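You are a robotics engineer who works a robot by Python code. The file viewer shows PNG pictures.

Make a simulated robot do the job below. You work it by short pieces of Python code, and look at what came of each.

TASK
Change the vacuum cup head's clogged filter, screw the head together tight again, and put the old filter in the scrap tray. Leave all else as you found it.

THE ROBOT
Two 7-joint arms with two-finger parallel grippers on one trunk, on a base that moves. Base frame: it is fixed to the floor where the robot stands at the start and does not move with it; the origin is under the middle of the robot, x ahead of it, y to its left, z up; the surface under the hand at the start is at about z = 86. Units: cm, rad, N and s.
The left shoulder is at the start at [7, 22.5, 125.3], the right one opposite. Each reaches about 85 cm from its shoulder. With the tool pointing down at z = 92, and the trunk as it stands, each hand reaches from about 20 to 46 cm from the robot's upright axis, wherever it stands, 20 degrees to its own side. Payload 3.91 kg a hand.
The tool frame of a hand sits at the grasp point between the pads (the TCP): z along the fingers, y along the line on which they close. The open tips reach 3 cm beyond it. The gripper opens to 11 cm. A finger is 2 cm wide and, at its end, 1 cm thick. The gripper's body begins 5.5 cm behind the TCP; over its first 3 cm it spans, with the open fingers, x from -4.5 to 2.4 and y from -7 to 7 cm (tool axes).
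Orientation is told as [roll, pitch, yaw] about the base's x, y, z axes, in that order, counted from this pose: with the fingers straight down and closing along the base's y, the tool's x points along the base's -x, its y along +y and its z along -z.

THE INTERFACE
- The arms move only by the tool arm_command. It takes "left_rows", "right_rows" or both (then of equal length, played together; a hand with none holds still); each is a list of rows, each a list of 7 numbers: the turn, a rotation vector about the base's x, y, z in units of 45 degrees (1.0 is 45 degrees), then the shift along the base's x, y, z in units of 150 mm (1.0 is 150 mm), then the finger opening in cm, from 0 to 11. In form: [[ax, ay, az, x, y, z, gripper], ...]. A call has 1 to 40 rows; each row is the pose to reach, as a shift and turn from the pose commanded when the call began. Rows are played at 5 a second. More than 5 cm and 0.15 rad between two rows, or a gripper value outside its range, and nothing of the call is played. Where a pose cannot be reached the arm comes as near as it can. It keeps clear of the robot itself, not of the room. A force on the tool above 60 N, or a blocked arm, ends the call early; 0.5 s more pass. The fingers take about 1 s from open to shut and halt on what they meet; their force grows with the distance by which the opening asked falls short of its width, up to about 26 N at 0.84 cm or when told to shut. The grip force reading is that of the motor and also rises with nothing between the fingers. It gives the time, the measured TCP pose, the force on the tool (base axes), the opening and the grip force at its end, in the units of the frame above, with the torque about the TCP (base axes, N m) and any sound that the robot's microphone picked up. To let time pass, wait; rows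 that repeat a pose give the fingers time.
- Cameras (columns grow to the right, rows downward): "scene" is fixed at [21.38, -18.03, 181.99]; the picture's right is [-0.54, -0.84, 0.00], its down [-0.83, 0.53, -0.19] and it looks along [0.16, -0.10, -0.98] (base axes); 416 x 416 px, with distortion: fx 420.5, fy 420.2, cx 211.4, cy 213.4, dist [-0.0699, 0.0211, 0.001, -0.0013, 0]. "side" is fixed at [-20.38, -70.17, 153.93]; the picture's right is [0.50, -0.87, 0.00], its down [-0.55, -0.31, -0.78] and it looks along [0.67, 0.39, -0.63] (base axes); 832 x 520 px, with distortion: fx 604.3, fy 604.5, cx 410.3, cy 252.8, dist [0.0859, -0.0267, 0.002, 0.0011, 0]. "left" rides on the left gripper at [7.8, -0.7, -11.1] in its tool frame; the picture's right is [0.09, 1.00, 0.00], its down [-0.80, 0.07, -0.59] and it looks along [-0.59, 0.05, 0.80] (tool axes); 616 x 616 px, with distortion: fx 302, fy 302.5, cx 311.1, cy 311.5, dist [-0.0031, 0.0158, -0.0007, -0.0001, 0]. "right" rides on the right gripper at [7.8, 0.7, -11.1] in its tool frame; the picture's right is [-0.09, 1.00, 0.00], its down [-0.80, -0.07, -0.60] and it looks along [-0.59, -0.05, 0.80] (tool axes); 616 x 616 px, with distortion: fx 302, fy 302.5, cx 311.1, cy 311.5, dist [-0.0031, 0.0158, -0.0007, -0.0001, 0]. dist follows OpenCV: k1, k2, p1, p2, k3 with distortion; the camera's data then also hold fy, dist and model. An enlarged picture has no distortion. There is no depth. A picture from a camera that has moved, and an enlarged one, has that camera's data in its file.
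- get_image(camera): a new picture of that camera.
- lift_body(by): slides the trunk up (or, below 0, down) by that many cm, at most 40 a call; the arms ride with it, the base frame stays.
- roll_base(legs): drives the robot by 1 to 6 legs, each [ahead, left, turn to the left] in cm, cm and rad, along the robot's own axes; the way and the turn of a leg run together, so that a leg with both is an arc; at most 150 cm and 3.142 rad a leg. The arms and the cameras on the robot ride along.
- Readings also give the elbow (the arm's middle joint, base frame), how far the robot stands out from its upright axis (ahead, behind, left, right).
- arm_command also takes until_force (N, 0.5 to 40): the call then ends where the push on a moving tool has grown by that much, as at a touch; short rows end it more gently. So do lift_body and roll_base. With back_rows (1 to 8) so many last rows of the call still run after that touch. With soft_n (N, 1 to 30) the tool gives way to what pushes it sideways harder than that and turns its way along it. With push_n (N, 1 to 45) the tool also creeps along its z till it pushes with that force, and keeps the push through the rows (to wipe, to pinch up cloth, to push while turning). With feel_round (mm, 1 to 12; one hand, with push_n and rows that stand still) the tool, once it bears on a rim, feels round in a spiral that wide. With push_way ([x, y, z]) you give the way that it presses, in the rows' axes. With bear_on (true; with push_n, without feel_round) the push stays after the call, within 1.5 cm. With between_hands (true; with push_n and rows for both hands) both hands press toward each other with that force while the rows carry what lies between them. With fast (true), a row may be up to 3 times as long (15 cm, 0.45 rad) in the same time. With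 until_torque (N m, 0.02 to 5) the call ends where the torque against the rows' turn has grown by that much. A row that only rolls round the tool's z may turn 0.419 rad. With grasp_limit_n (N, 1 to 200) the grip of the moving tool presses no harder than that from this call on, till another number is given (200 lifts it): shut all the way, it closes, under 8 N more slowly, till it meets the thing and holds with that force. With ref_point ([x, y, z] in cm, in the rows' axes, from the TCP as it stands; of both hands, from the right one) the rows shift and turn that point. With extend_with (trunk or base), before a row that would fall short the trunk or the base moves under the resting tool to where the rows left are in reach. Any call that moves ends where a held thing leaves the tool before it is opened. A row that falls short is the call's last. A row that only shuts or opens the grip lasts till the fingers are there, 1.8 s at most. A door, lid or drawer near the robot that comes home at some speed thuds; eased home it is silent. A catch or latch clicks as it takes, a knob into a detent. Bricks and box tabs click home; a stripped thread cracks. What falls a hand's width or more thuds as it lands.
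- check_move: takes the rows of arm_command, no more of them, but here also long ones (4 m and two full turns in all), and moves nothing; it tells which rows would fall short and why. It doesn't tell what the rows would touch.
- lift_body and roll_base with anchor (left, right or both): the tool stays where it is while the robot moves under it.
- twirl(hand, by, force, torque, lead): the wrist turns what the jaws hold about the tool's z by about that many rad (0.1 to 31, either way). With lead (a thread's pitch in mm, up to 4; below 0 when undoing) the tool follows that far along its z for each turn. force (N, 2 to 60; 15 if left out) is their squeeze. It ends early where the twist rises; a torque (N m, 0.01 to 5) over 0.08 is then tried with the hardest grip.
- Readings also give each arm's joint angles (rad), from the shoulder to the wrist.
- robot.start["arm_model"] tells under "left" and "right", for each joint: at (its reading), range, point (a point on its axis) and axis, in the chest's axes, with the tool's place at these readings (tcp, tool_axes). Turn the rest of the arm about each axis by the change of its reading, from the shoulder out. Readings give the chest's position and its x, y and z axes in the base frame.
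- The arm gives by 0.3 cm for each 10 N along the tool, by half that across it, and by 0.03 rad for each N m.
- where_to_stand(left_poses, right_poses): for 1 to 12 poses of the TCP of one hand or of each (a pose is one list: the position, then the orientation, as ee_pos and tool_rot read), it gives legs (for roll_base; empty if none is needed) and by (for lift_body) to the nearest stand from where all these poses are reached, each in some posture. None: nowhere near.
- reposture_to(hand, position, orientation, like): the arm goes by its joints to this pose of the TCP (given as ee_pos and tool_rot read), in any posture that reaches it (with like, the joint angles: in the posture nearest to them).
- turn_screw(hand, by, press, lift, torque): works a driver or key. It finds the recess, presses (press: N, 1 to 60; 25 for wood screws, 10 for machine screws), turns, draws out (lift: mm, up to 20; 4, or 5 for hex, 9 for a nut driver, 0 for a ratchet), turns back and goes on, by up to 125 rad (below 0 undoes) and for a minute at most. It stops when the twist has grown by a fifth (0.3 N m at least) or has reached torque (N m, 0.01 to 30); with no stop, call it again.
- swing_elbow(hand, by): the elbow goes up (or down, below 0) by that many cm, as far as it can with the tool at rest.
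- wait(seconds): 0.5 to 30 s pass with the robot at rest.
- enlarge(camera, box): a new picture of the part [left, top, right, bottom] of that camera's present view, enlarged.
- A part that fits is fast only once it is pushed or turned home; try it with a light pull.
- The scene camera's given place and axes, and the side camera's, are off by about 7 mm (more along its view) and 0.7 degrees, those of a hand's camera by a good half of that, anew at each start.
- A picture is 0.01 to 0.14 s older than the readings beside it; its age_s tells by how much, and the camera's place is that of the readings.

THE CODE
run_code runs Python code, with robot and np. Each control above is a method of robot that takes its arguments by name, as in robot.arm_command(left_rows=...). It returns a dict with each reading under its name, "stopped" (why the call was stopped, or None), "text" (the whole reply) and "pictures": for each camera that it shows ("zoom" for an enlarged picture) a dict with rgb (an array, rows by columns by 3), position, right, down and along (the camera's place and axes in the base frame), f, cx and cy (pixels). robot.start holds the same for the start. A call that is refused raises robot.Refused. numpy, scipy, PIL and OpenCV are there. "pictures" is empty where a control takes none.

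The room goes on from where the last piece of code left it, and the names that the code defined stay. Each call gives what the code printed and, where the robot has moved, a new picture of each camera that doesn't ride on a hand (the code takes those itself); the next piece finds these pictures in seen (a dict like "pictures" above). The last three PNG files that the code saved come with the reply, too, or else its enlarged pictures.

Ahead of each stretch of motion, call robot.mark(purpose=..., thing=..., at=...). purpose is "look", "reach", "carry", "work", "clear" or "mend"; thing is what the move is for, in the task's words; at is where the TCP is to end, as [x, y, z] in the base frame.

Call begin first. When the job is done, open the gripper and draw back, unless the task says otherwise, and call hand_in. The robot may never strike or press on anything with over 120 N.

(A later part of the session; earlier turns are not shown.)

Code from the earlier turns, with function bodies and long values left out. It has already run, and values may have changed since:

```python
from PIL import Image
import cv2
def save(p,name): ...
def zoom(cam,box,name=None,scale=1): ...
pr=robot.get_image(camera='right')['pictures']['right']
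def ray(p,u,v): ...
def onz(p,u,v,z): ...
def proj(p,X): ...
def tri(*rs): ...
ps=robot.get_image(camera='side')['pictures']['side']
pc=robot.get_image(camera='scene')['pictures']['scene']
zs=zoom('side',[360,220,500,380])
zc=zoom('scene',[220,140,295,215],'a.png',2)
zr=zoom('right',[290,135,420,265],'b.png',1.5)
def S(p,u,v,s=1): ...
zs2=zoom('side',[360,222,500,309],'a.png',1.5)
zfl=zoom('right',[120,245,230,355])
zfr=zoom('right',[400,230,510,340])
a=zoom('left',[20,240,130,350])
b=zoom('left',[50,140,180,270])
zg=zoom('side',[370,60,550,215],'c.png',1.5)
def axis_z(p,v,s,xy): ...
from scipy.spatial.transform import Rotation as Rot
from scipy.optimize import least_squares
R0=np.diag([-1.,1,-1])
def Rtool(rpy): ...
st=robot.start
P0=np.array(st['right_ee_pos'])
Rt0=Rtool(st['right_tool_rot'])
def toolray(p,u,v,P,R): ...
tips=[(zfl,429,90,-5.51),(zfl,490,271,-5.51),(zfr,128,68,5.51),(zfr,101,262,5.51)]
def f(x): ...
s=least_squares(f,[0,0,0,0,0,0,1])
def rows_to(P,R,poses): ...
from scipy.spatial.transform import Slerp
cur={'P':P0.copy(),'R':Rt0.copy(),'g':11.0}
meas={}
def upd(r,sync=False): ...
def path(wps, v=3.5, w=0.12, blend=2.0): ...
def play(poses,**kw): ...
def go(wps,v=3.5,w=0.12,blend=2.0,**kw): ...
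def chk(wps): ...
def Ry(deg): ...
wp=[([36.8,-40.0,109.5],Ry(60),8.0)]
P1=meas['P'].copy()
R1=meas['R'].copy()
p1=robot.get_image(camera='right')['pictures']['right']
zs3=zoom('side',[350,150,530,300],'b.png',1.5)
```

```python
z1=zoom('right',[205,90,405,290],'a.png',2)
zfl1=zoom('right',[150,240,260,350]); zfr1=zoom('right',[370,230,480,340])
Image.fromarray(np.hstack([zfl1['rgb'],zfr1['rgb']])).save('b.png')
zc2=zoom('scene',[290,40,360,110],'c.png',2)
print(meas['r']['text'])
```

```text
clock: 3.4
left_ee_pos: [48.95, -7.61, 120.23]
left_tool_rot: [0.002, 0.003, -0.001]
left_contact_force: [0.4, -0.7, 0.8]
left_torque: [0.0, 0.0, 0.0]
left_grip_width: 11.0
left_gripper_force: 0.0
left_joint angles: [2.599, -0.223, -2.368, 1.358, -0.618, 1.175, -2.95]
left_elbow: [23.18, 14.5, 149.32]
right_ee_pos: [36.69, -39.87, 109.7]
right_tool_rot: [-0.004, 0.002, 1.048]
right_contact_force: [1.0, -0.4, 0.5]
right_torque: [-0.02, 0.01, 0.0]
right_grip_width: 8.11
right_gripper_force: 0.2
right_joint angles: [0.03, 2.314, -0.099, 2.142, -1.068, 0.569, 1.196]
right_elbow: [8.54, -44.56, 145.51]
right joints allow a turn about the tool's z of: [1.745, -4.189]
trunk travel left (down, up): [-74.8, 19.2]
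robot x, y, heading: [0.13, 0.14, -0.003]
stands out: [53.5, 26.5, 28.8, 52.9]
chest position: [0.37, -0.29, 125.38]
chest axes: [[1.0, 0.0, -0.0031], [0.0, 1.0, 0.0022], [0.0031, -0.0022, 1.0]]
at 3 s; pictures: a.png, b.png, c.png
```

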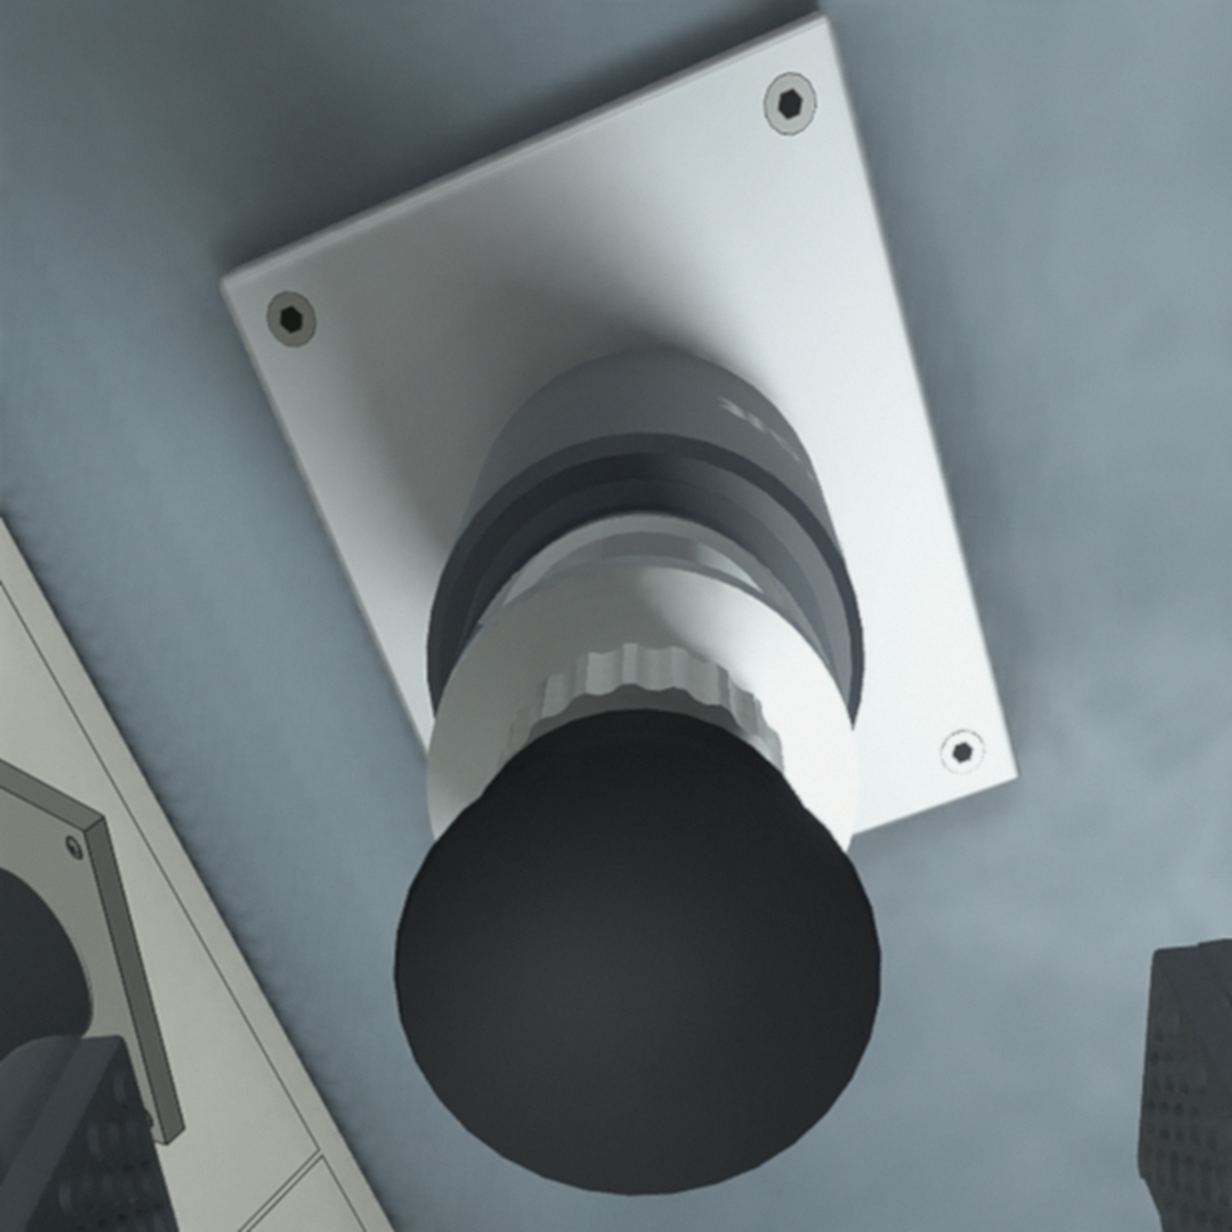

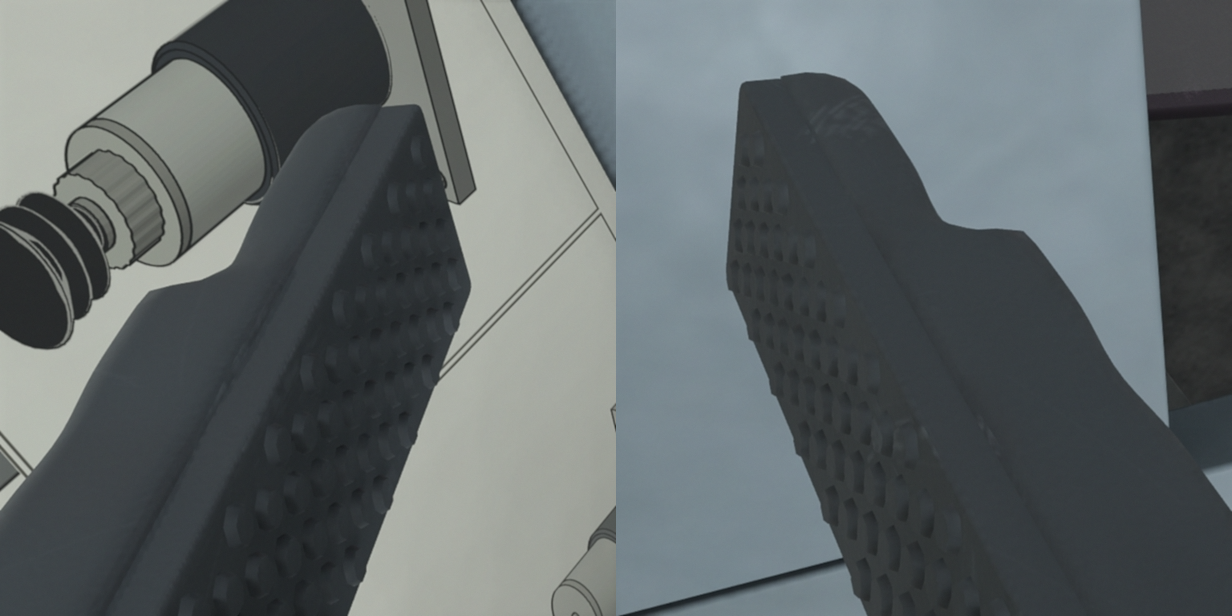

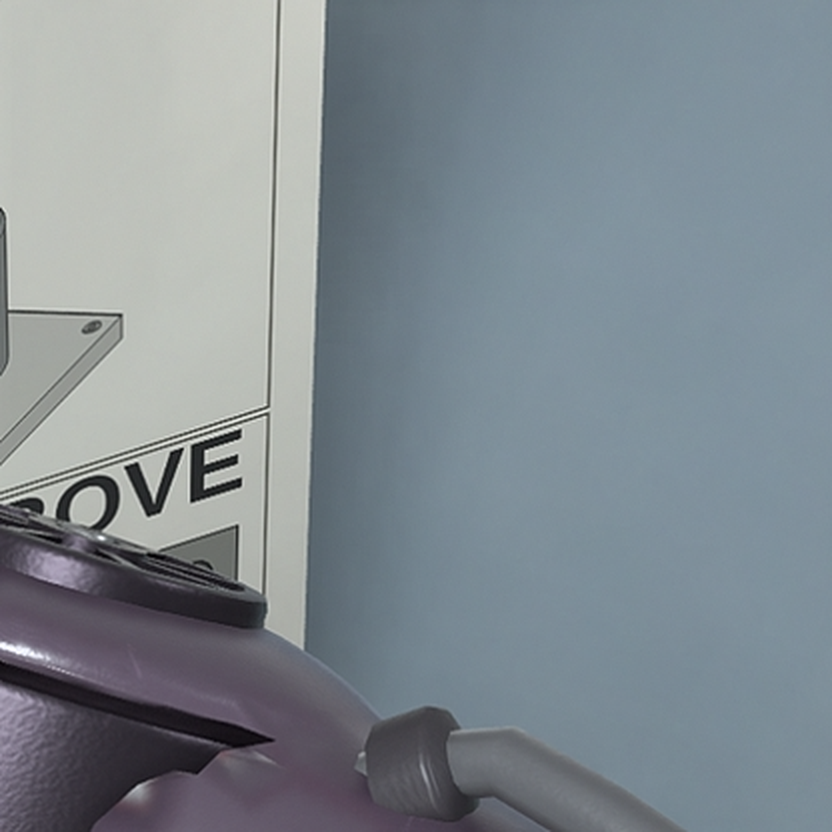

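```python
par0=dict(hc=np.zeros(6),sc=np.zeros(6),cc=np.zeros(6),ax=np.array([36.8,-40.0]),pl=np.array([86.9,-0.24,4.2,5.1]),cup=np.array([103.9,2.26]),tip=np.array([0.95,0.05,3.0]),rail=np.array([2.2,4.4,2.4,-6.5]))
def cray(x,cam,p,u,v,s=1,pose=None):
    o,d=S(p,u,v,s)
    if cam=='hc':
        P,R=pose; return o+R@x['hc'][:3], Rot.from_rotvec(R@x['hc'][3:]).apply(d)
    return o+x[cam][:3],Rot.from_rotvec(x[cam][3:]).apply(d)
def ptres(r,X,sig):
    o,d=r; w=X-o; return list(np.cross(w/np.linalg.norm(w),d)/sig)
def circres(r,c,rad,sig,n=np.array([0,0,1.])):
    o,d=r; X=o+d*((c-o)@n)/(d@n); return [(np.linalg.norm(X-c)-rad)/sig]
def screw(x,sx,sy):
    z,a,A,B=x['pl']; return np.r_[x['ax']+sx*A*np.array([np.cos(a),np.sin(a)])+sy*B*np.array([-np.sin(a),np.cos(a)]),z]
po0=(P0,Rt0);po1=(P1,R1)
scr=[('sc',zs,262.5,342.5,1,None,-1,1),('cc',zc,231,733,2,None,-1,1),('hc',zr,756.5,229,1.5,po0,-1,1),('hc',z1,962,751.5,2,po1,-1,1),
('sc',zs,419.5,459.5,1,None,-1,-1),('cc',zc,687,589.5,2,None,-1,-1),('hc',zr,226,125.5,1.5,po0,-1,-1),('hc',z1,790,103.5,2,po1,-1,-1),
('sc',zs,540.5,364.5,1,None,1,-1),('hc',zr,149.5,563,1.5,po0,1,-1),('hc',z1,291,319,2,po1,1,-1),('cc',zc,110,376,2,None,1,1)]
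def darkrim(p,c,r0,angs,thr=None):
    g=cv2.GaussianBlur(p['rgb'].astype(np.float32).mean(2),(0,0),0.8); out=[]
    from scipy.ndimage import map_coordinates
    for a in np.radians(angs):
        rr=np.arange(r0*0.8,r0*1.2,0.1); u=c[0]+rr*np.cos(a); v=c[1]+rr*np.sin(a)
        pr_=map_coordinates(g,[v,u],order=3,mode='nearest'); i=np.argmax(np.gradient(pr_)); out.append((u[i],v[i]))
    return out
rim=[('hc',z1,u,v,1,po1) for u,v in darkrim(z1,(319,483),119,np.arange(-30,211,15))]+[('hc',zr,u,v,1,po0) for u,v in darkrim(zr,(389,495),110,np.arange(-45,180,15))]+[('cc',zc,u,v,1,None) for u,v in darkrim(zc,(247,122),63,np.arange(-200,40,15))]
rim+=[('sc',zs2,451,157,1.5,None),('sc',zs2,750,160,1.5,None),('sc',zs2,600,68,1.5,None)]
tipobs=[('hc',zfl,429,90,1,po0,1,-5.51),('hc',zfl,490,271,1,po0,-1,-5.51),('hc',zfr,128,68,1,po0,1,5.51),('hc',zfr,101,262,1,po0,-1,5.51),
('hc',zfl1,419,105,1,po1,1,-4.055),('hc',zfl1,471,287,1,po1,-1,-4.055),('hc',zfr1,124,83,1,po1,1,4.055),('hc',zfr1,110,275,1,po1,-1,4.055),
('sc',zs3,718,362,1.5,po1,1,-4.055),('sc',zs3,677,328,1.5,po1,-1,-4.055),('sc',zg,347,563,1.5,po0,1,5.51),('sc',zg,388,530,1.5,po0,-1,5.51)]
railobs=[('hc',pr,90,396,1,po0,-1,1),('hc',pr,182,390.5,1,po0,-1,2),('hc',pr,417,376.5,1,po0,1,2),('hc',pr,519,370,1,po0,1,1),
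('sc',zg,352,210,1.5,po0,1,1),('sc',zg,441,232,1.5,po0,1,2),('sc',zg,668,289,1.5,po0,-1,2),('sc',zg,763.5,313.5,1.5,po0,-1,1),
('sc',zs3,445,168,1.5,po1,1,1),('sc',zs3,524,144,1.5,po1,1,2),('sc',zs3,708,87,1.5,po1,-1,2)]
extra_res=[]
def resid(x):
    o=[]
    for a in scr: o+=ptres(cray(x,*a[:6]),screw(x,*a[6:]),0.0008 if a[0]=='hc' else 0.0003)
    for a in rim: o+=circres(cray(x,*a),np.r_[x['ax'],x['cup'][0]],x['cup'][1],0.05)
    for a in tipobs:
        P,R=a[5]; o+=ptres(cray(x,*a[:6]),P+R@np.array([a[6]*x['tip'][0],a[7]+np.sign(a[7])*x['tip'][1],x['tip'][2]]),0.002 if a[0]=='hc' else 0.0007)
    for a in railobs:
        P,R=a[5]; o+=ptres(cray(x,*a[:6]),P+R@np.array([x['rail'][0],a[6]*x['rail'][a[7]],x['rail'][3]]),0.004 if a[0]=='hc' else 0.0005)
    for fn in extra_res: o+=fn(x)
    o+=list(x['hc'][:3]/0.4)+list(x['hc'][3:]/0.007)
    for c in ('sc','cc'): o+=list(x[c][:3]/0.8)+list(x[c][3:]/0.012)
    o+=[(x['tip'][2]-3)/0.05,(x['tip'][1]-0.05)/0.1]
    return np.array(o)
def solve(p0):
    ks=list(p0); ns=np.cumsum([0]+[len(p0[k]) for k in ks])
    un=lambda v:{k:v[ns[i]:ns[i+1]] for i,k in enumerate(ks)}
    s=least_squares(lambda v:resid(un(v)),np.concatenate([p0[k] for k in ks]),loss='soft_l1',x_scale='jac')
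    sd=un(np.sqrt(np.diag(np.linalg.inv(s.jac.T@s.jac)))); X=un(s.x)
    for k in ks: print(k,np.round(X[k],3).tolist(),'+-',np.round(sd[k],3).tolist())
    print('cost',s.cost,'max',np.abs(s.fun).max()); return X
X=solve(par0)
```

```text
hc [-0.33, 0.004, 0.534, -0.004, -0.002, 0.001] +- [0.049, 0.029, 0.086, 0.001, 0.001, 0.002]
sc [-0.102, -0.303, -0.46, 0.008, -0.01, 0.006] +- [0.392, 0.24, 0.162, 0.002, 0.003, 0.003]
cc [0.441, 0.179, 1.236, 0.008, 0.005, -0.003] +- [0.246, 0.281, 0.385, 0.002, 0.002, 0.004]
ax [36.964, -39.699] +- [0.026, 0.026]
pl [87.062, -0.264, 4.106, 5.108] +- [0.119, 0.003, 0.02, 0.025]
cup [104.045, 2.282] +- [0.085, 0.016]
tip [0.954, 0.066, 2.996] +- [0.016, 0.031, 0.05]
rail [2.386, 4.601, 2.531, -6.375] +- [0.031, 0.036, 0.024, 0.073]
cost 39.27881544640106 max 8.315263856852226
at 3 s; pictures: none, as the robot has not moved
```

```python
AX=X['ax'].copy()
def sync(): cur['P']=meas['P'].copy();cur['R']=meas['R'].copy()
sync()
robot.mark(purpose='reach',thing='vacuum cup',at=[*AX,102.4])
go([([*AX,107],Ry(60),7.0),([*AX,102.4],Ry(60),5.8)],v=2.5)
po2=(meas['P'].copy(),meas['R'].copy())
z2=zoom('right',[190,130,440,420],'a.png',2)
zs4=zoom('side',[360,222,500,309],'b.png',1.5)
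```

```text
t 5.2 pos [36.94, -39.72, 102.25] rot [0.003, -0.007, 1.05] F [0.2, -0.6, 0.9] T [-0.01, -0.02, 0.01] w 5.7 gf 0.1 q [-0.15, 2.224, -0.124, 2.142, -0.955, 0.384, 1.227] stop None
["right joints allow a turn about the tool's z of: [1.745, -4.363]"]
at 5 s; pictures: scene, side, a.png, b.png
```

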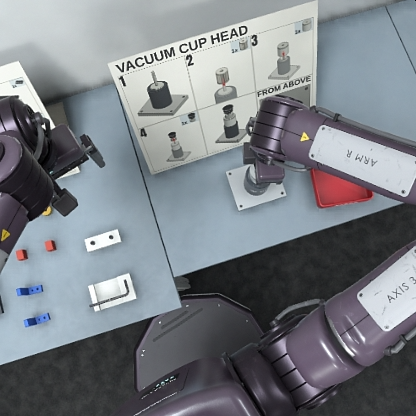

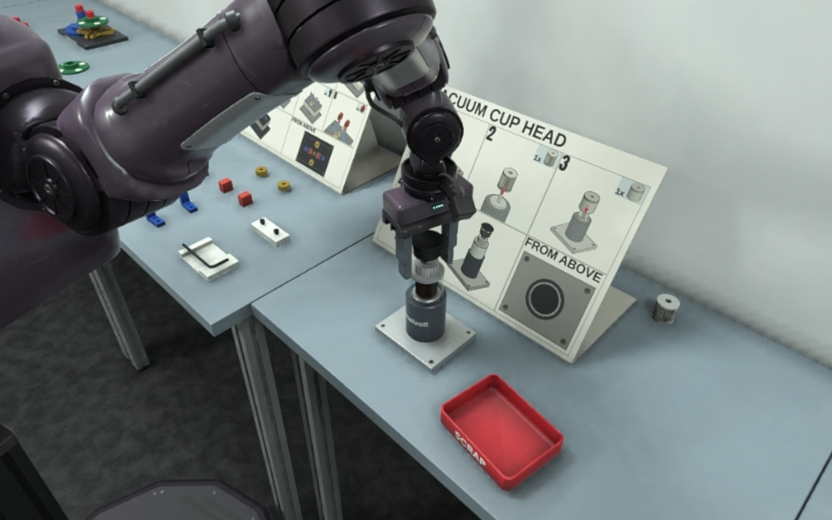

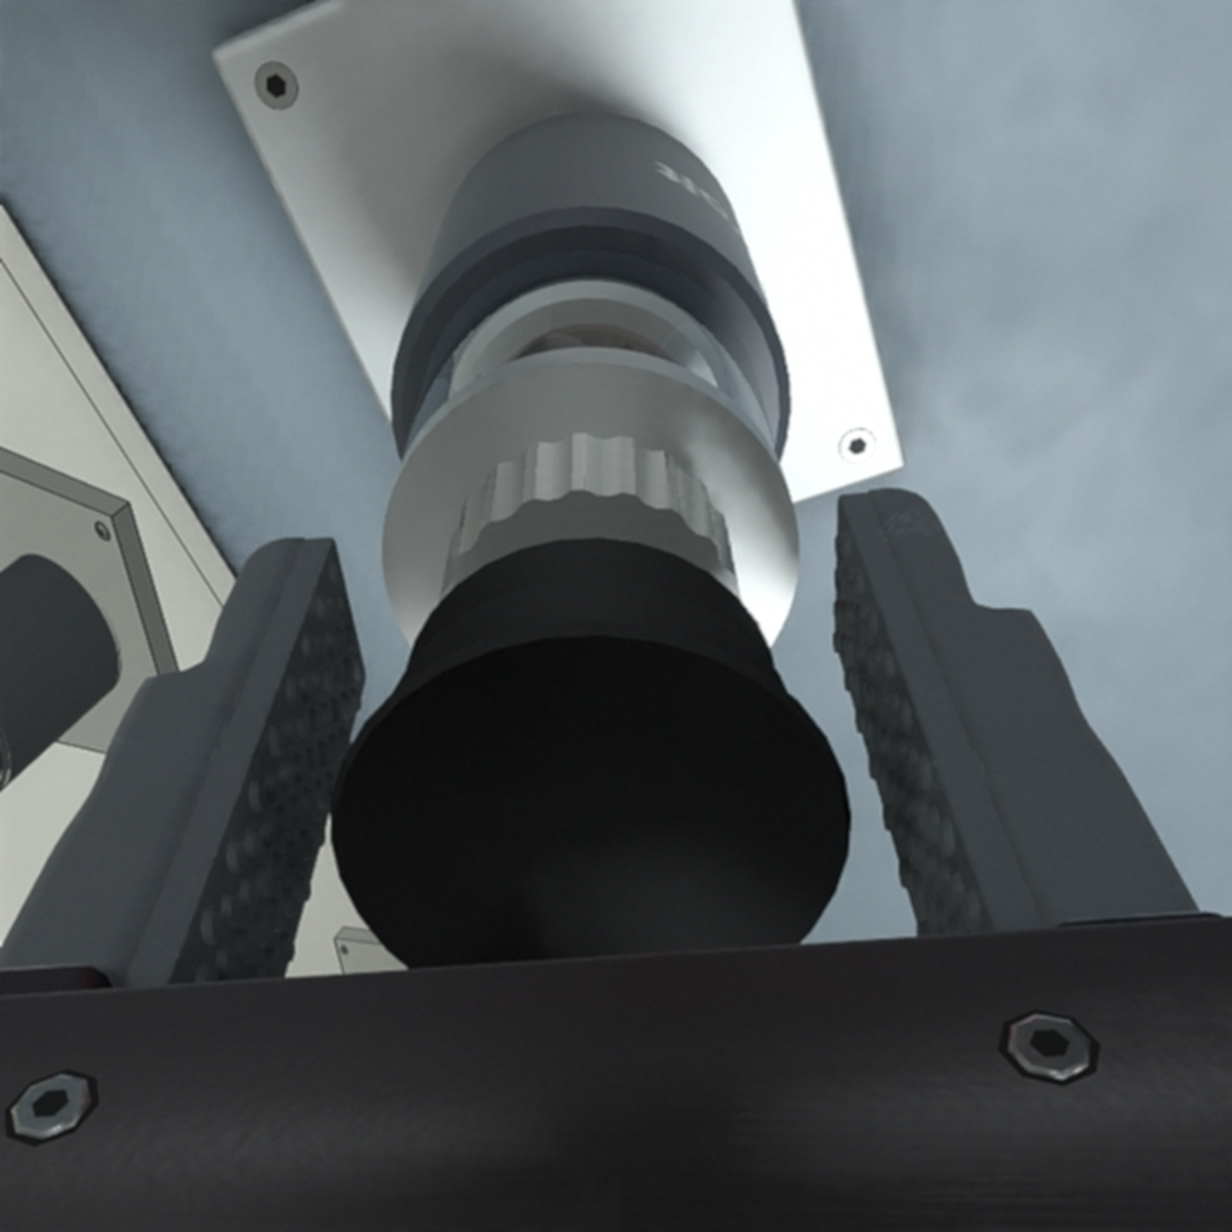

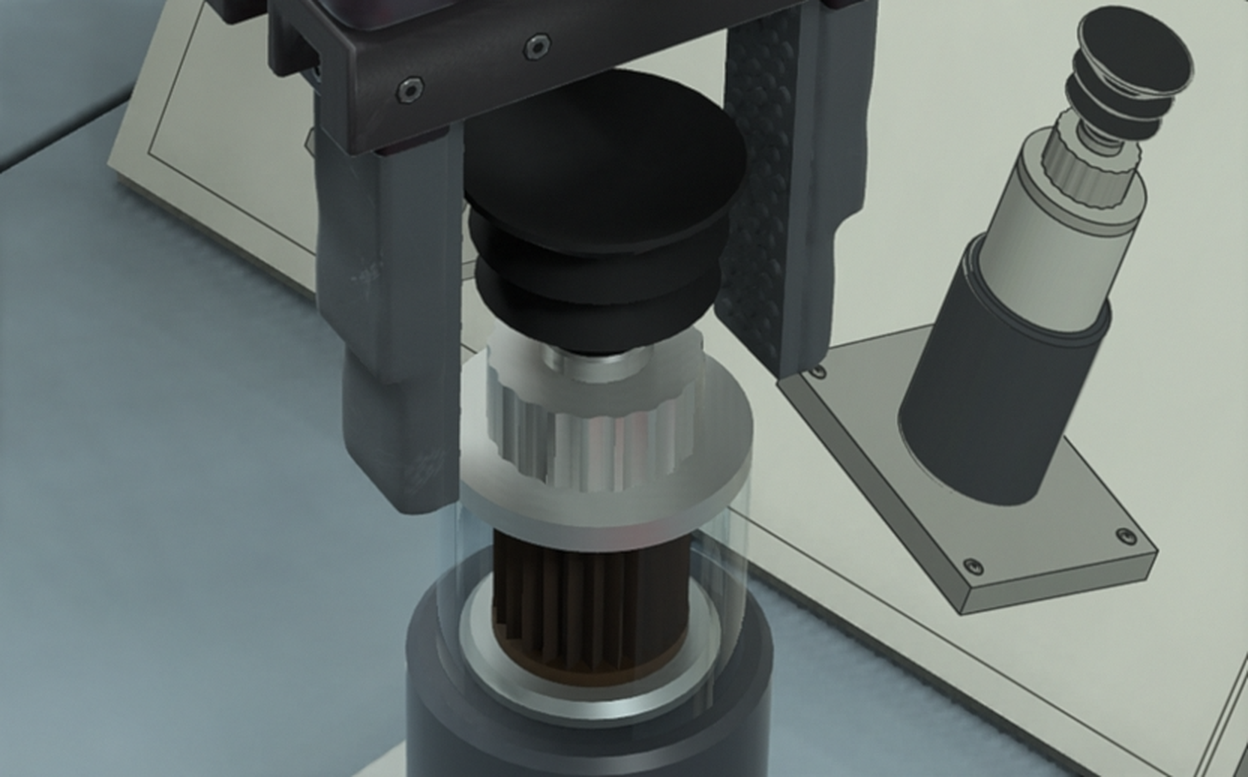

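```python
robot.mark(purpose='work',thing='vacuum cup',at=[*AX,102.4])
r=robot.twirl(hand='right',by=-6.28,force=20,torque=1.0,lead=-1.25)
upd(r,True); print(r['text'])
po3=(meas['P'].copy(),meas['R'].copy())
z3=zoom('right',[190,130,440,420],'a.png',1.5)
zs5=zoom('side',[360,222,500,309],'b.png',1.5)
```

```text
t 19.1 pos [36.65, -39.8, 102.44] rot [-0.003, 0.002, -2.096] F [0.0, 0.5, -0.6] T [-0.01, 0.0, -0.05] w 6.64 gf 0.1 q [-0.157, 2.346, -0.19, 2.159, -0.815, 0.428, -1.869] stop None
['fingers rolled: -6.283', 'strokes: 3']
clock: 19.1
left_ee_pos: [49.0, -7.63, 120.2]
left_tool_rot: [0.002, 0.003, -0.001]
left_contact_force: [0.2, 0.8, -0.2]
left_mean force: [-0.17, 0.25, -0.35]
left_torque: [0.0, 0.02, 0.01]
left_grip_width: 11.0
left_gripper_force: 0.0
left_joint angles: [2.601, -0.225, -2.368, 1.358, -0.618, 1.175, -2.95]
left_elbow: [23.31, 14.49, 149.32]
right_ee_pos: [36.65, -39.8, 102.44]
right_tool_rot: [-0.003, 0.002, -2.096]
right_contact_force: [0.0, 0.5, -0.6]
right_mean force: [0.68, -0.01, -1.4]
right_torque: [-0.01, 0.0, -0.05]
right_grip_width: 6.64
right_gripper_force: 0.1
right_joint angles: [-0.157, 2.346, -0.19, 2.159, -0.815, 0.428, -1.869]
right_elbow: [11.99, -44.31, 145.36]
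trunk travel left (down, up): [-74.9, 19.1]
robot x, y, heading: [0.13, 0.14, -0.003]
stands out: [53.6, 26.5, 28.8, 52.2]
chest position: [0.41, -0.38, 125.27]
chest axes: [[1.0, -0.0001, -0.0035], [0.0001, 1.0, 0.0023], [0.0035, -0.0023, 1.0]]
fingers rolled: -6.283
strokes: 3
at 19 s; pictures: scene, side, a.png, b.png
```

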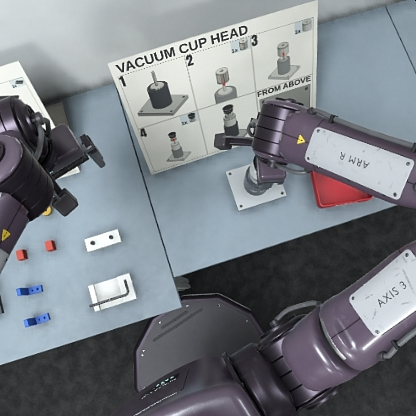

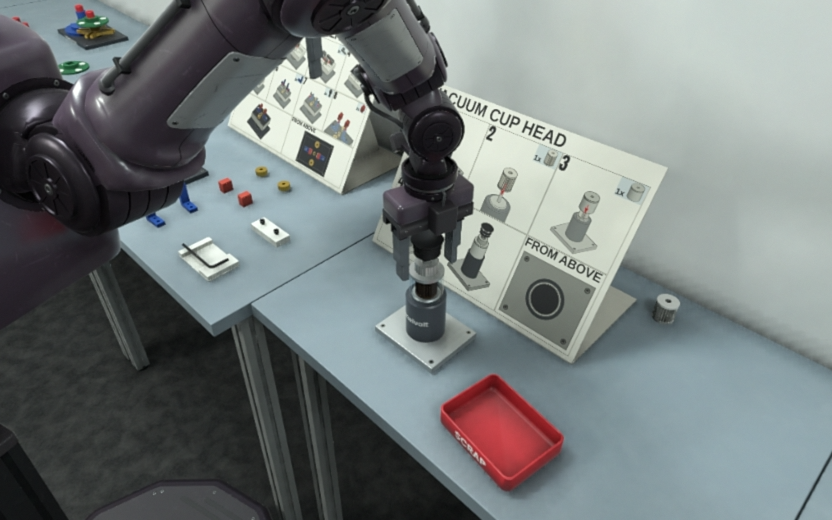

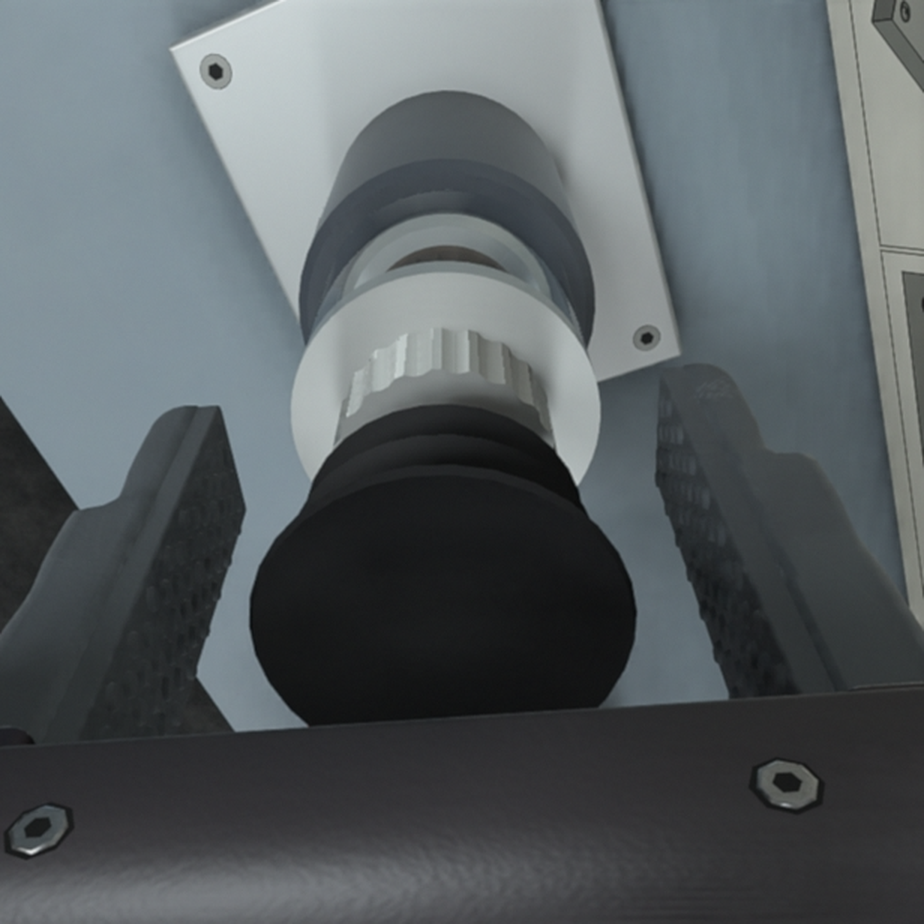

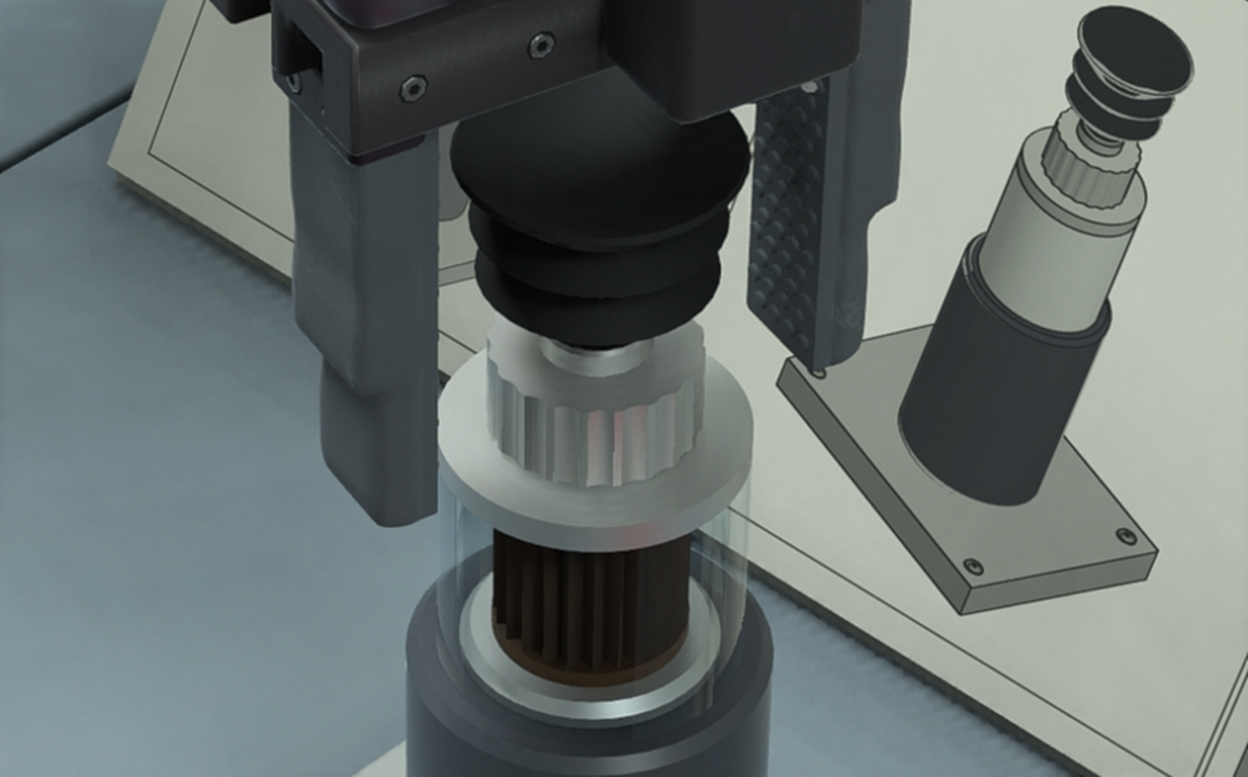

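```python
def shift(a,b,box):
    A=a['rgb'].astype(np.float32).mean(2);B=b['rgb'].astype(np.float32).mean(2)
    A=cv2.resize(A,None,fx=4,fy=4,interpolation=cv2.INTER_CUBIC);B=cv2.resize(B,None,fx=4,fy=4,interpolation=cv2.INTER_CUBIC)
    l,t,r_,b_=[4*k for k in box]; m=cv2.matchTemplate(B[t-200:b_+60,l-60:r_+60],A[t:b_,l:r_],cv2.TM_CCOEFF_NORMED); _,mx,_,loc=cv2.minMaxLoc(m)
    return (loc[0]-60)/4,(loc[1]-200)/4,mx
kz=(proj(zs2,[*AX,102])-proj(zs2,[*AX,101]))[0];print(kz,shift(zs2,zs5,(345,205,455,240)))
def fitc(cam,p,pts,s,pose,z=None,rad=None,g=None):
    rs=[cray(X,cam,p,u,v,s,pose) for u,v in pts]
    def f(x):
        return np.r_[[circres(r,x[:3],x[3],1)[0] for r in rs],0 if z is None else 10*(x[2]-z),0 if rad is None else 10*(x[3]-rad)]
    zz=z if z is not None else g
    c=np.mean([o+d*(zz-o[2])/d[2] for o,d in rs],0)
    s_=least_squares(f,np.r_[c,rad or 2]); return np.round(s_.x,3),round(float(np.abs(s_.fun).max()),3)
b2=[(383,550),(398,476),(450,409),(520,371),(590,361),(680,381),(760,449),(799,545),(787,613),(400,622)]
b3=[(291,412),(305,350),(350,299),(445,272),(530,296),(580,345),(601,410),(586,470),(305,468)]
for p,b,s_,po in ((z2,b2,2,po2),(z3,b3,1.5,po3)):
    c=fitc('hc',p,b,s_,po,z=98.65);print(c,po[1].T@(c[0][:3]-po[0]), fitc('hc',p,b,s_,po,rad=2.5,g=98.6))
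def hit(r,z): return r[0]+r[1]*(z-r[0][2])/r[1][2]
new=[('hc',z2,276,85,2,po2,1,-1),('hc',z2,857,445,2,po2,-1,1),('hc',z3,216,71,1.5,po3,-1,1),('hc',z3,646.5,338,1.5,po3,1,-1)]
for a in new: print(hit(cray(X,*a[:6]),87.06),screw(X,*a[6:]))
for i in range(2):
    print(robot.get_image(camera='right')['pictures']['right']['position'], po3[0]+po3[1]@np.array([7.79,.75,-11.2]))
for p,po in ((pr,po0),(p1,po1),(z2,po2),(z3,po3)): print(po[1].T@(p['position']-po[0]), np.round(po[1].T@p['along'],4).tolist(), np.round(po[1].T@p['right'],4).tolist())
```

```text
[  0.66 -33.54] (0.0, -4.25, 0.9875222444534302)
(array([ 37.03, -39.77,  98.65,   2.53]), 0.053) [ 0.03 -0.12  3.6 ] (array([ 36.98, -39.85,  98.82,   2.5 ]), 0.052)
(array([ 36.8 , -39.81,  98.65,   2.54]), 0.025) [0.06 0.14 3.79] (array([ 36.86, -39.71,  98.88,   2.5 ]), 0.024)
[ 39.58 -45.79  87.06] [ 39.6  -45.7   87.06]
[ 34.34 -33.83  87.06] [ 34.33 -33.7   87.06]
[ 34.27 -33.83  87.06] [ 34.33 -33.7   87.06]
[ 39.5  -45.79  87.06] [ 39.6  -45.7   87.06]
[ 41.28 -33.46 113.48] [ 41.22 -33.47 113.65]
[ 41.28 -33.46 113.48] [ 41.22 -33.47 113.65]
[  7.79   0.75 -11.2 ] [-0.5928, -0.0521, 0.8038] [-0.088, 0.9961, -0.0003]
[  7.66   0.65 -11.06] [-0.5932, -0.0536, 0.8032] [-0.0883, 0.996, 0.0012]
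[  7.7    0.6  -11.06] [-0.5918, -0.0532, 0.8043] [-0.0905, 0.9959, -0.0008]
[  7.83   0.79 -11.03] [-0.593, -0.0512, 0.8036] [-0.0879, 0.9961, -0.0015]
at 19 s; pictures: none, as the robot has not moved
```

```python
CAMP=np.array([7.77,0.69,-11.09])
def camR(p): return np.c_[p['right'],p['down'],p['along']]
Rtc=Rot.from_matrix([po[1].T@camR(p) for p,po in ((pr,po0),(p1,po1),(z2,po2),(z3,po3))]).mean().as_matrix()
def cpose(p):
    R=Rot.from_matrix(camR(p)@Rtc.T).as_matrix(); return (p['position']-R@CAMP,R)
for p,po in ((pr,po0),(p1,po1),(z2,po2),(z3,po3)):
    c=cpose(p); print(c[0],po[0],np.round(Rot.from_matrix(c[1]@R0.T).as_euler('xyz'),4).tolist()); 
mp={id(po0):cpose(pr),id(po1):cpose(p1),id(po2):cpose(z2),id(po3):cpose(z3)}
scr+=new
def rep(L): return [a[:5]+((mp.get(id(a[5]),a[5])) if a[5] is not None else None,)+a[6:] for a in L]
scr=rep(scr);rim=rep(rim);tipobs=rep(tipobs);railobs=rep(railobs)
railobs+=[('sc',zs4,410,90,1.5,cpose(z2),1,1),('sc',zs4,537,46,1.5,cpose(z2),1,2)]
bowlobs=[('hc',z2,u,v,2,cpose(z2)) for u,v in b2]+[('hc',z3,u,v,1.5,cpose(z3)) for u,v in b3]+[('sc',zs2,435,423,1.5,None),('sc',zs2,753,426,1.5,None),('sc',zs2,593,527,1.5,None)]
extra_res=[lambda x:sum([circres(cray(x,*a),np.r_[x['ax'],x['bowl'][0]],x['bowl'][1],0.05) for a in bowlobs],[])]
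X['bowl']=np.array([98.7,2.5]); X=solve(X)
for a in scr: print(a[0],hit(cray(X,*a[:6]),X['pl'][0])-screw(X,*a[6:]))
```

```text
[ 32.09 -45.29 120.64] [ 32.11 -45.36 120.53] [0.002, 0.002, 0.0017]
[ 36.8  -39.8  109.67] [ 36.69 -39.87 109.7 ] [-0.0056, 0.0014, 1.0484]
[ 37.06 -39.71 102.22] [ 36.94 -39.72 102.25] [0.0035, -0.0061, 1.0482]
[ 36.78 -39.81 102.38] [ 36.65 -39.8  102.44] [-0.0019, 0.0017, -2.0953]
hc [-0.351, 0.112, 0.362, -0.001, 0.0, 0.006] +- [0.043, 0.025, 0.075, 0.001, 0.001, 0.002]
sc [-0.512, -0.282, -0.139, 0.006, -0.01, 0.004] +- [0.353, 0.219, 0.126, 0.002, 0.003, 0.003]
cc [0.56, -0.006, 1.495, 0.01, 0.007, -0.006] +- [0.24, 0.262, 0.329, 0.002, 0.002, 0.004]
ax [36.912, -39.761] +- [0.01, 0.013]
pl [87.108, -0.267, 4.11, 5.116] +- [0.077, 0.003, 0.017, 0.019]
cup [104.253, 2.278] +- [0.067, 0.013]
tip [0.96, 0.094, 3.002] +- [0.015, 0.024, 0.05]
rail [2.329, 4.633, 2.55, -6.399] +- [0.028, 0.034, 0.022, 0.066]
bowl [98.965, 2.518] +- [0.073, 0.018]
cost 48.684180452015525 max 8.06679927807644
sc [-0.03  0.01  0.  ]
cc [ 0.   -0.01  0.  ]
hc [-0.05  0.04  0.  ]
hc [0.04 0.05 0.  ]
sc [-0.02 -0.04  0.  ]
cc [ 0. -0.  0.]
hc [-0.04  0.01  0.  ]
hc [0.02 0.05 0.  ]
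sc [0.02 0.   0.  ]
hc [-0.02  0.02  0.  ]
hc [0.04 0.04 0.  ]
cc [-0.    0.01  0.  ]
hc [ 0.02 -0.06  0.  ]
hc [ 0.03 -0.08  0.  ]
hc [ 0.   -0.04  0.  ]
hc [-0.02 -0.01  0.  ]
at 19 s; pictures: none, as the robot has not moved
```

```python
AX=X['ax'].copy()
def hpose():
    p=robot.get_image(camera='right')['pictures']['right']; c=cpose(p)
    meas['P'],meas['R']=c[0].copy(),c[1].copy()
    print('campose',c[0],np.round(Rot.from_matrix(c[1]@R0.T).as_euler('xyz'),4).tolist()); return c
robot.mark(purpose='work',thing='vacuum cup',at=[*AX,103.1])
r=robot.twirl(hand='right',by=-31,force=15,lead=-1.25)
upd(r,True); hpose()
z4=zoom('right',[190,130,440,420],'a.png',1.5)
zs6=zoom('side',[360,222,500,309],'b.png',1.5)
print(shift(zs2,zs6,(345,205,455,240)))
```

```text
t 70.3 pos [36.73, -39.89, 103.46] rot [-0.004, 0.015, -1.205] F [0.6, -1.0, -1.1] T [-0.04, -0.03, -0.01] w 4.35 gf 14.8 q [-0.122, 2.276, -0.147, 2.145, -0.93, 0.438, -2.798] stop it has come off its thread and is still held
['fingers rolled: -19.722', 'strokes: 7', 'stopped: it has come off its thread and is still held']
campose [ 36.76 -39.84 103.36] [-0.0065, 0.0141, -1.2045]
(-13.25, 15.0, 0.509453296661377)
at 70 s; pictures: scene, side, a.png, b.png
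```

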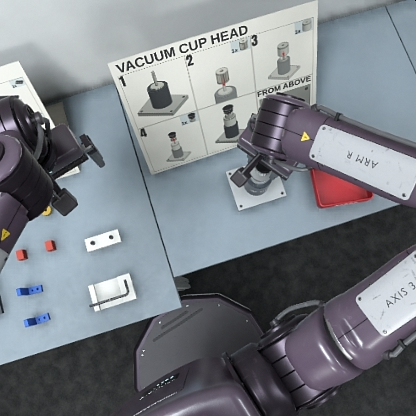

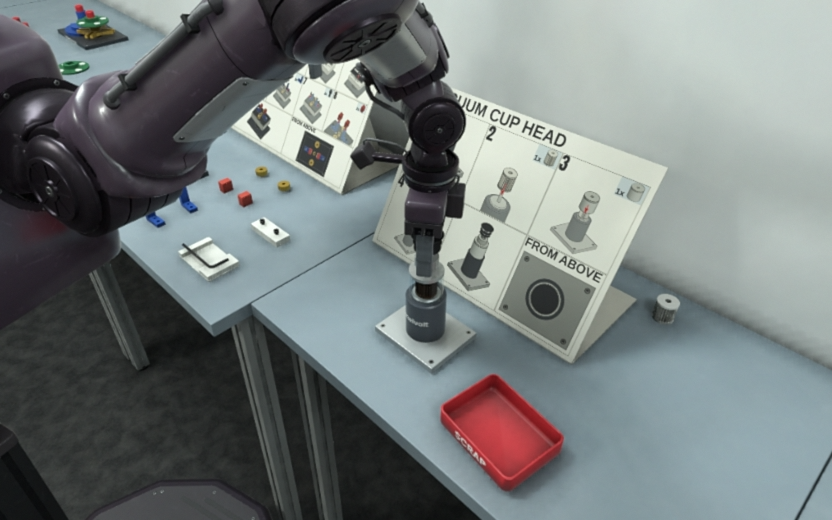

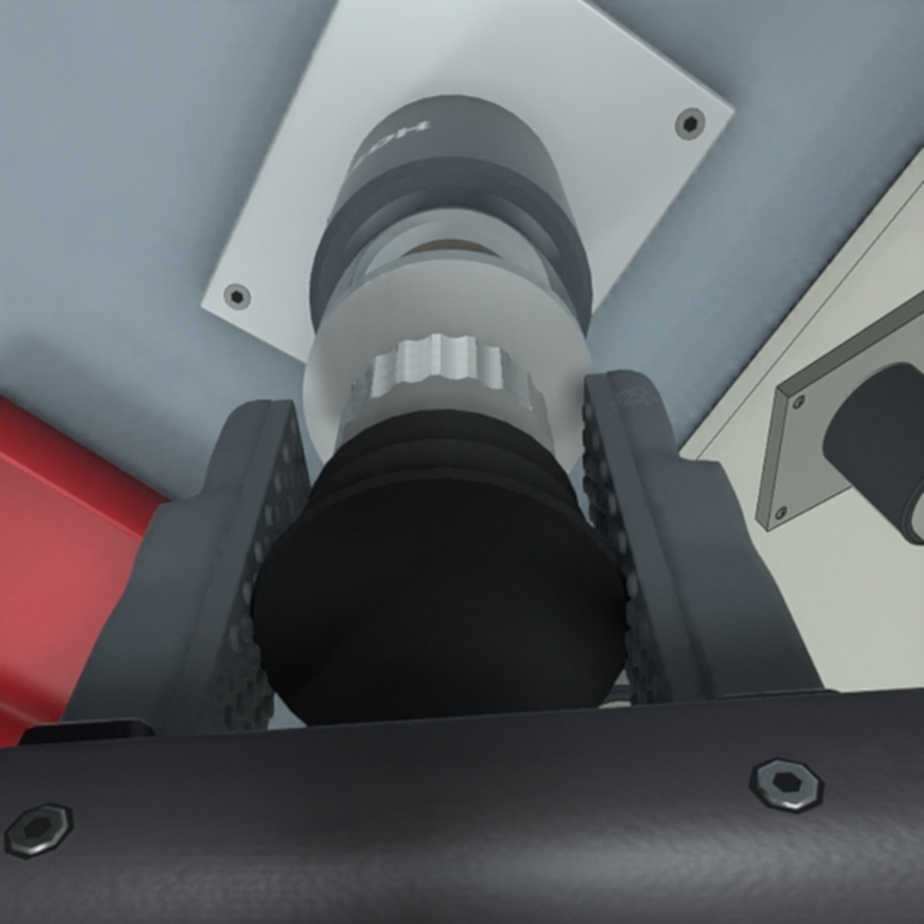

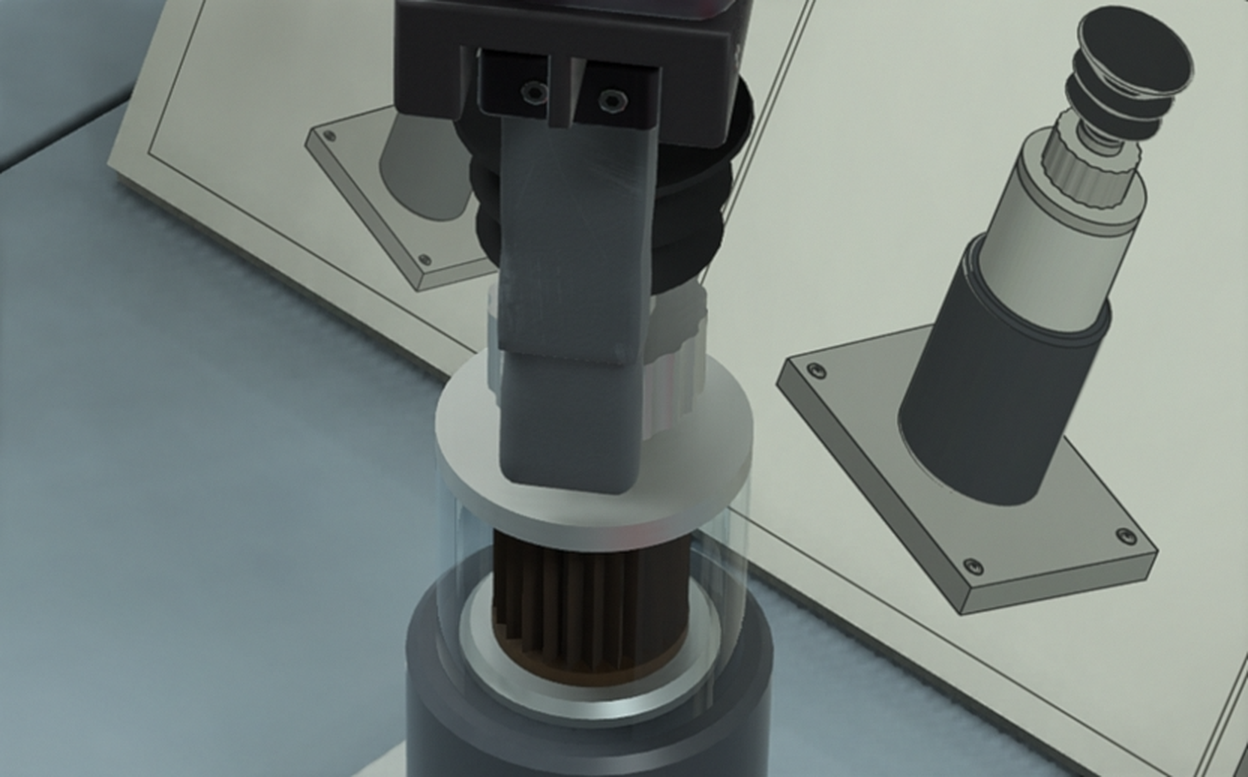

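```python
U=np.array([np.cos(-0.267),np.sin(-0.267)]);V=np.array([-U[1],U[0]])
def T(u,v,z): return np.r_[AX+u*U+v*V,z]
RW=Ry(165)
CUP=T(-6,15,89.5)
sync();cur['g']=0
Rm=Slerp([0,1],Rot.from_matrix([cur['R'],RW]))
wp=[(cur['P']+[0.05,0.03,2.6],cur['R'],0),(T(-4,10,105),Rm(0.45).as_matrix(),0),(T(-6,15,94),RW,0),(T(-6,15,90.3),RW,0)]
chk(wp)
robot.mark(purpose='carry',thing='vacuum cup',at=list(CUP))
go(wp,w=0.125,grasp_limit_n=15); hpose()
z5=zoom('right',[190,130,440,420],'a.png',1.5)
uv=proj(ps,CUP)[0].astype(int); zoom('side',[int(uv[0]-70),int(uv[1]-43),int(uv[0]+70),int(uv[1]+44)],'b.png');
```

```text
every row is in reach
t 74.9 pos [34.98, -23.75, 90.41] rot [0.002, -0.003, 2.878] F [1.1, 1.2, -0.1] T [-0.02, -0.02, 0.04] w 4.35 gf 15.3 q [-0.953, 2.393, 0.463, 2.246, -0.801, -0.017, -0.07] stop None
["right joints allow a turn about the tool's z of: [3.142, -2.967]"]
campose [ 35.05 -23.78  90.28] [0.0017, -0.0016, 2.8806]
at 75 s; pictures: scene, side, a.png, b.png
```

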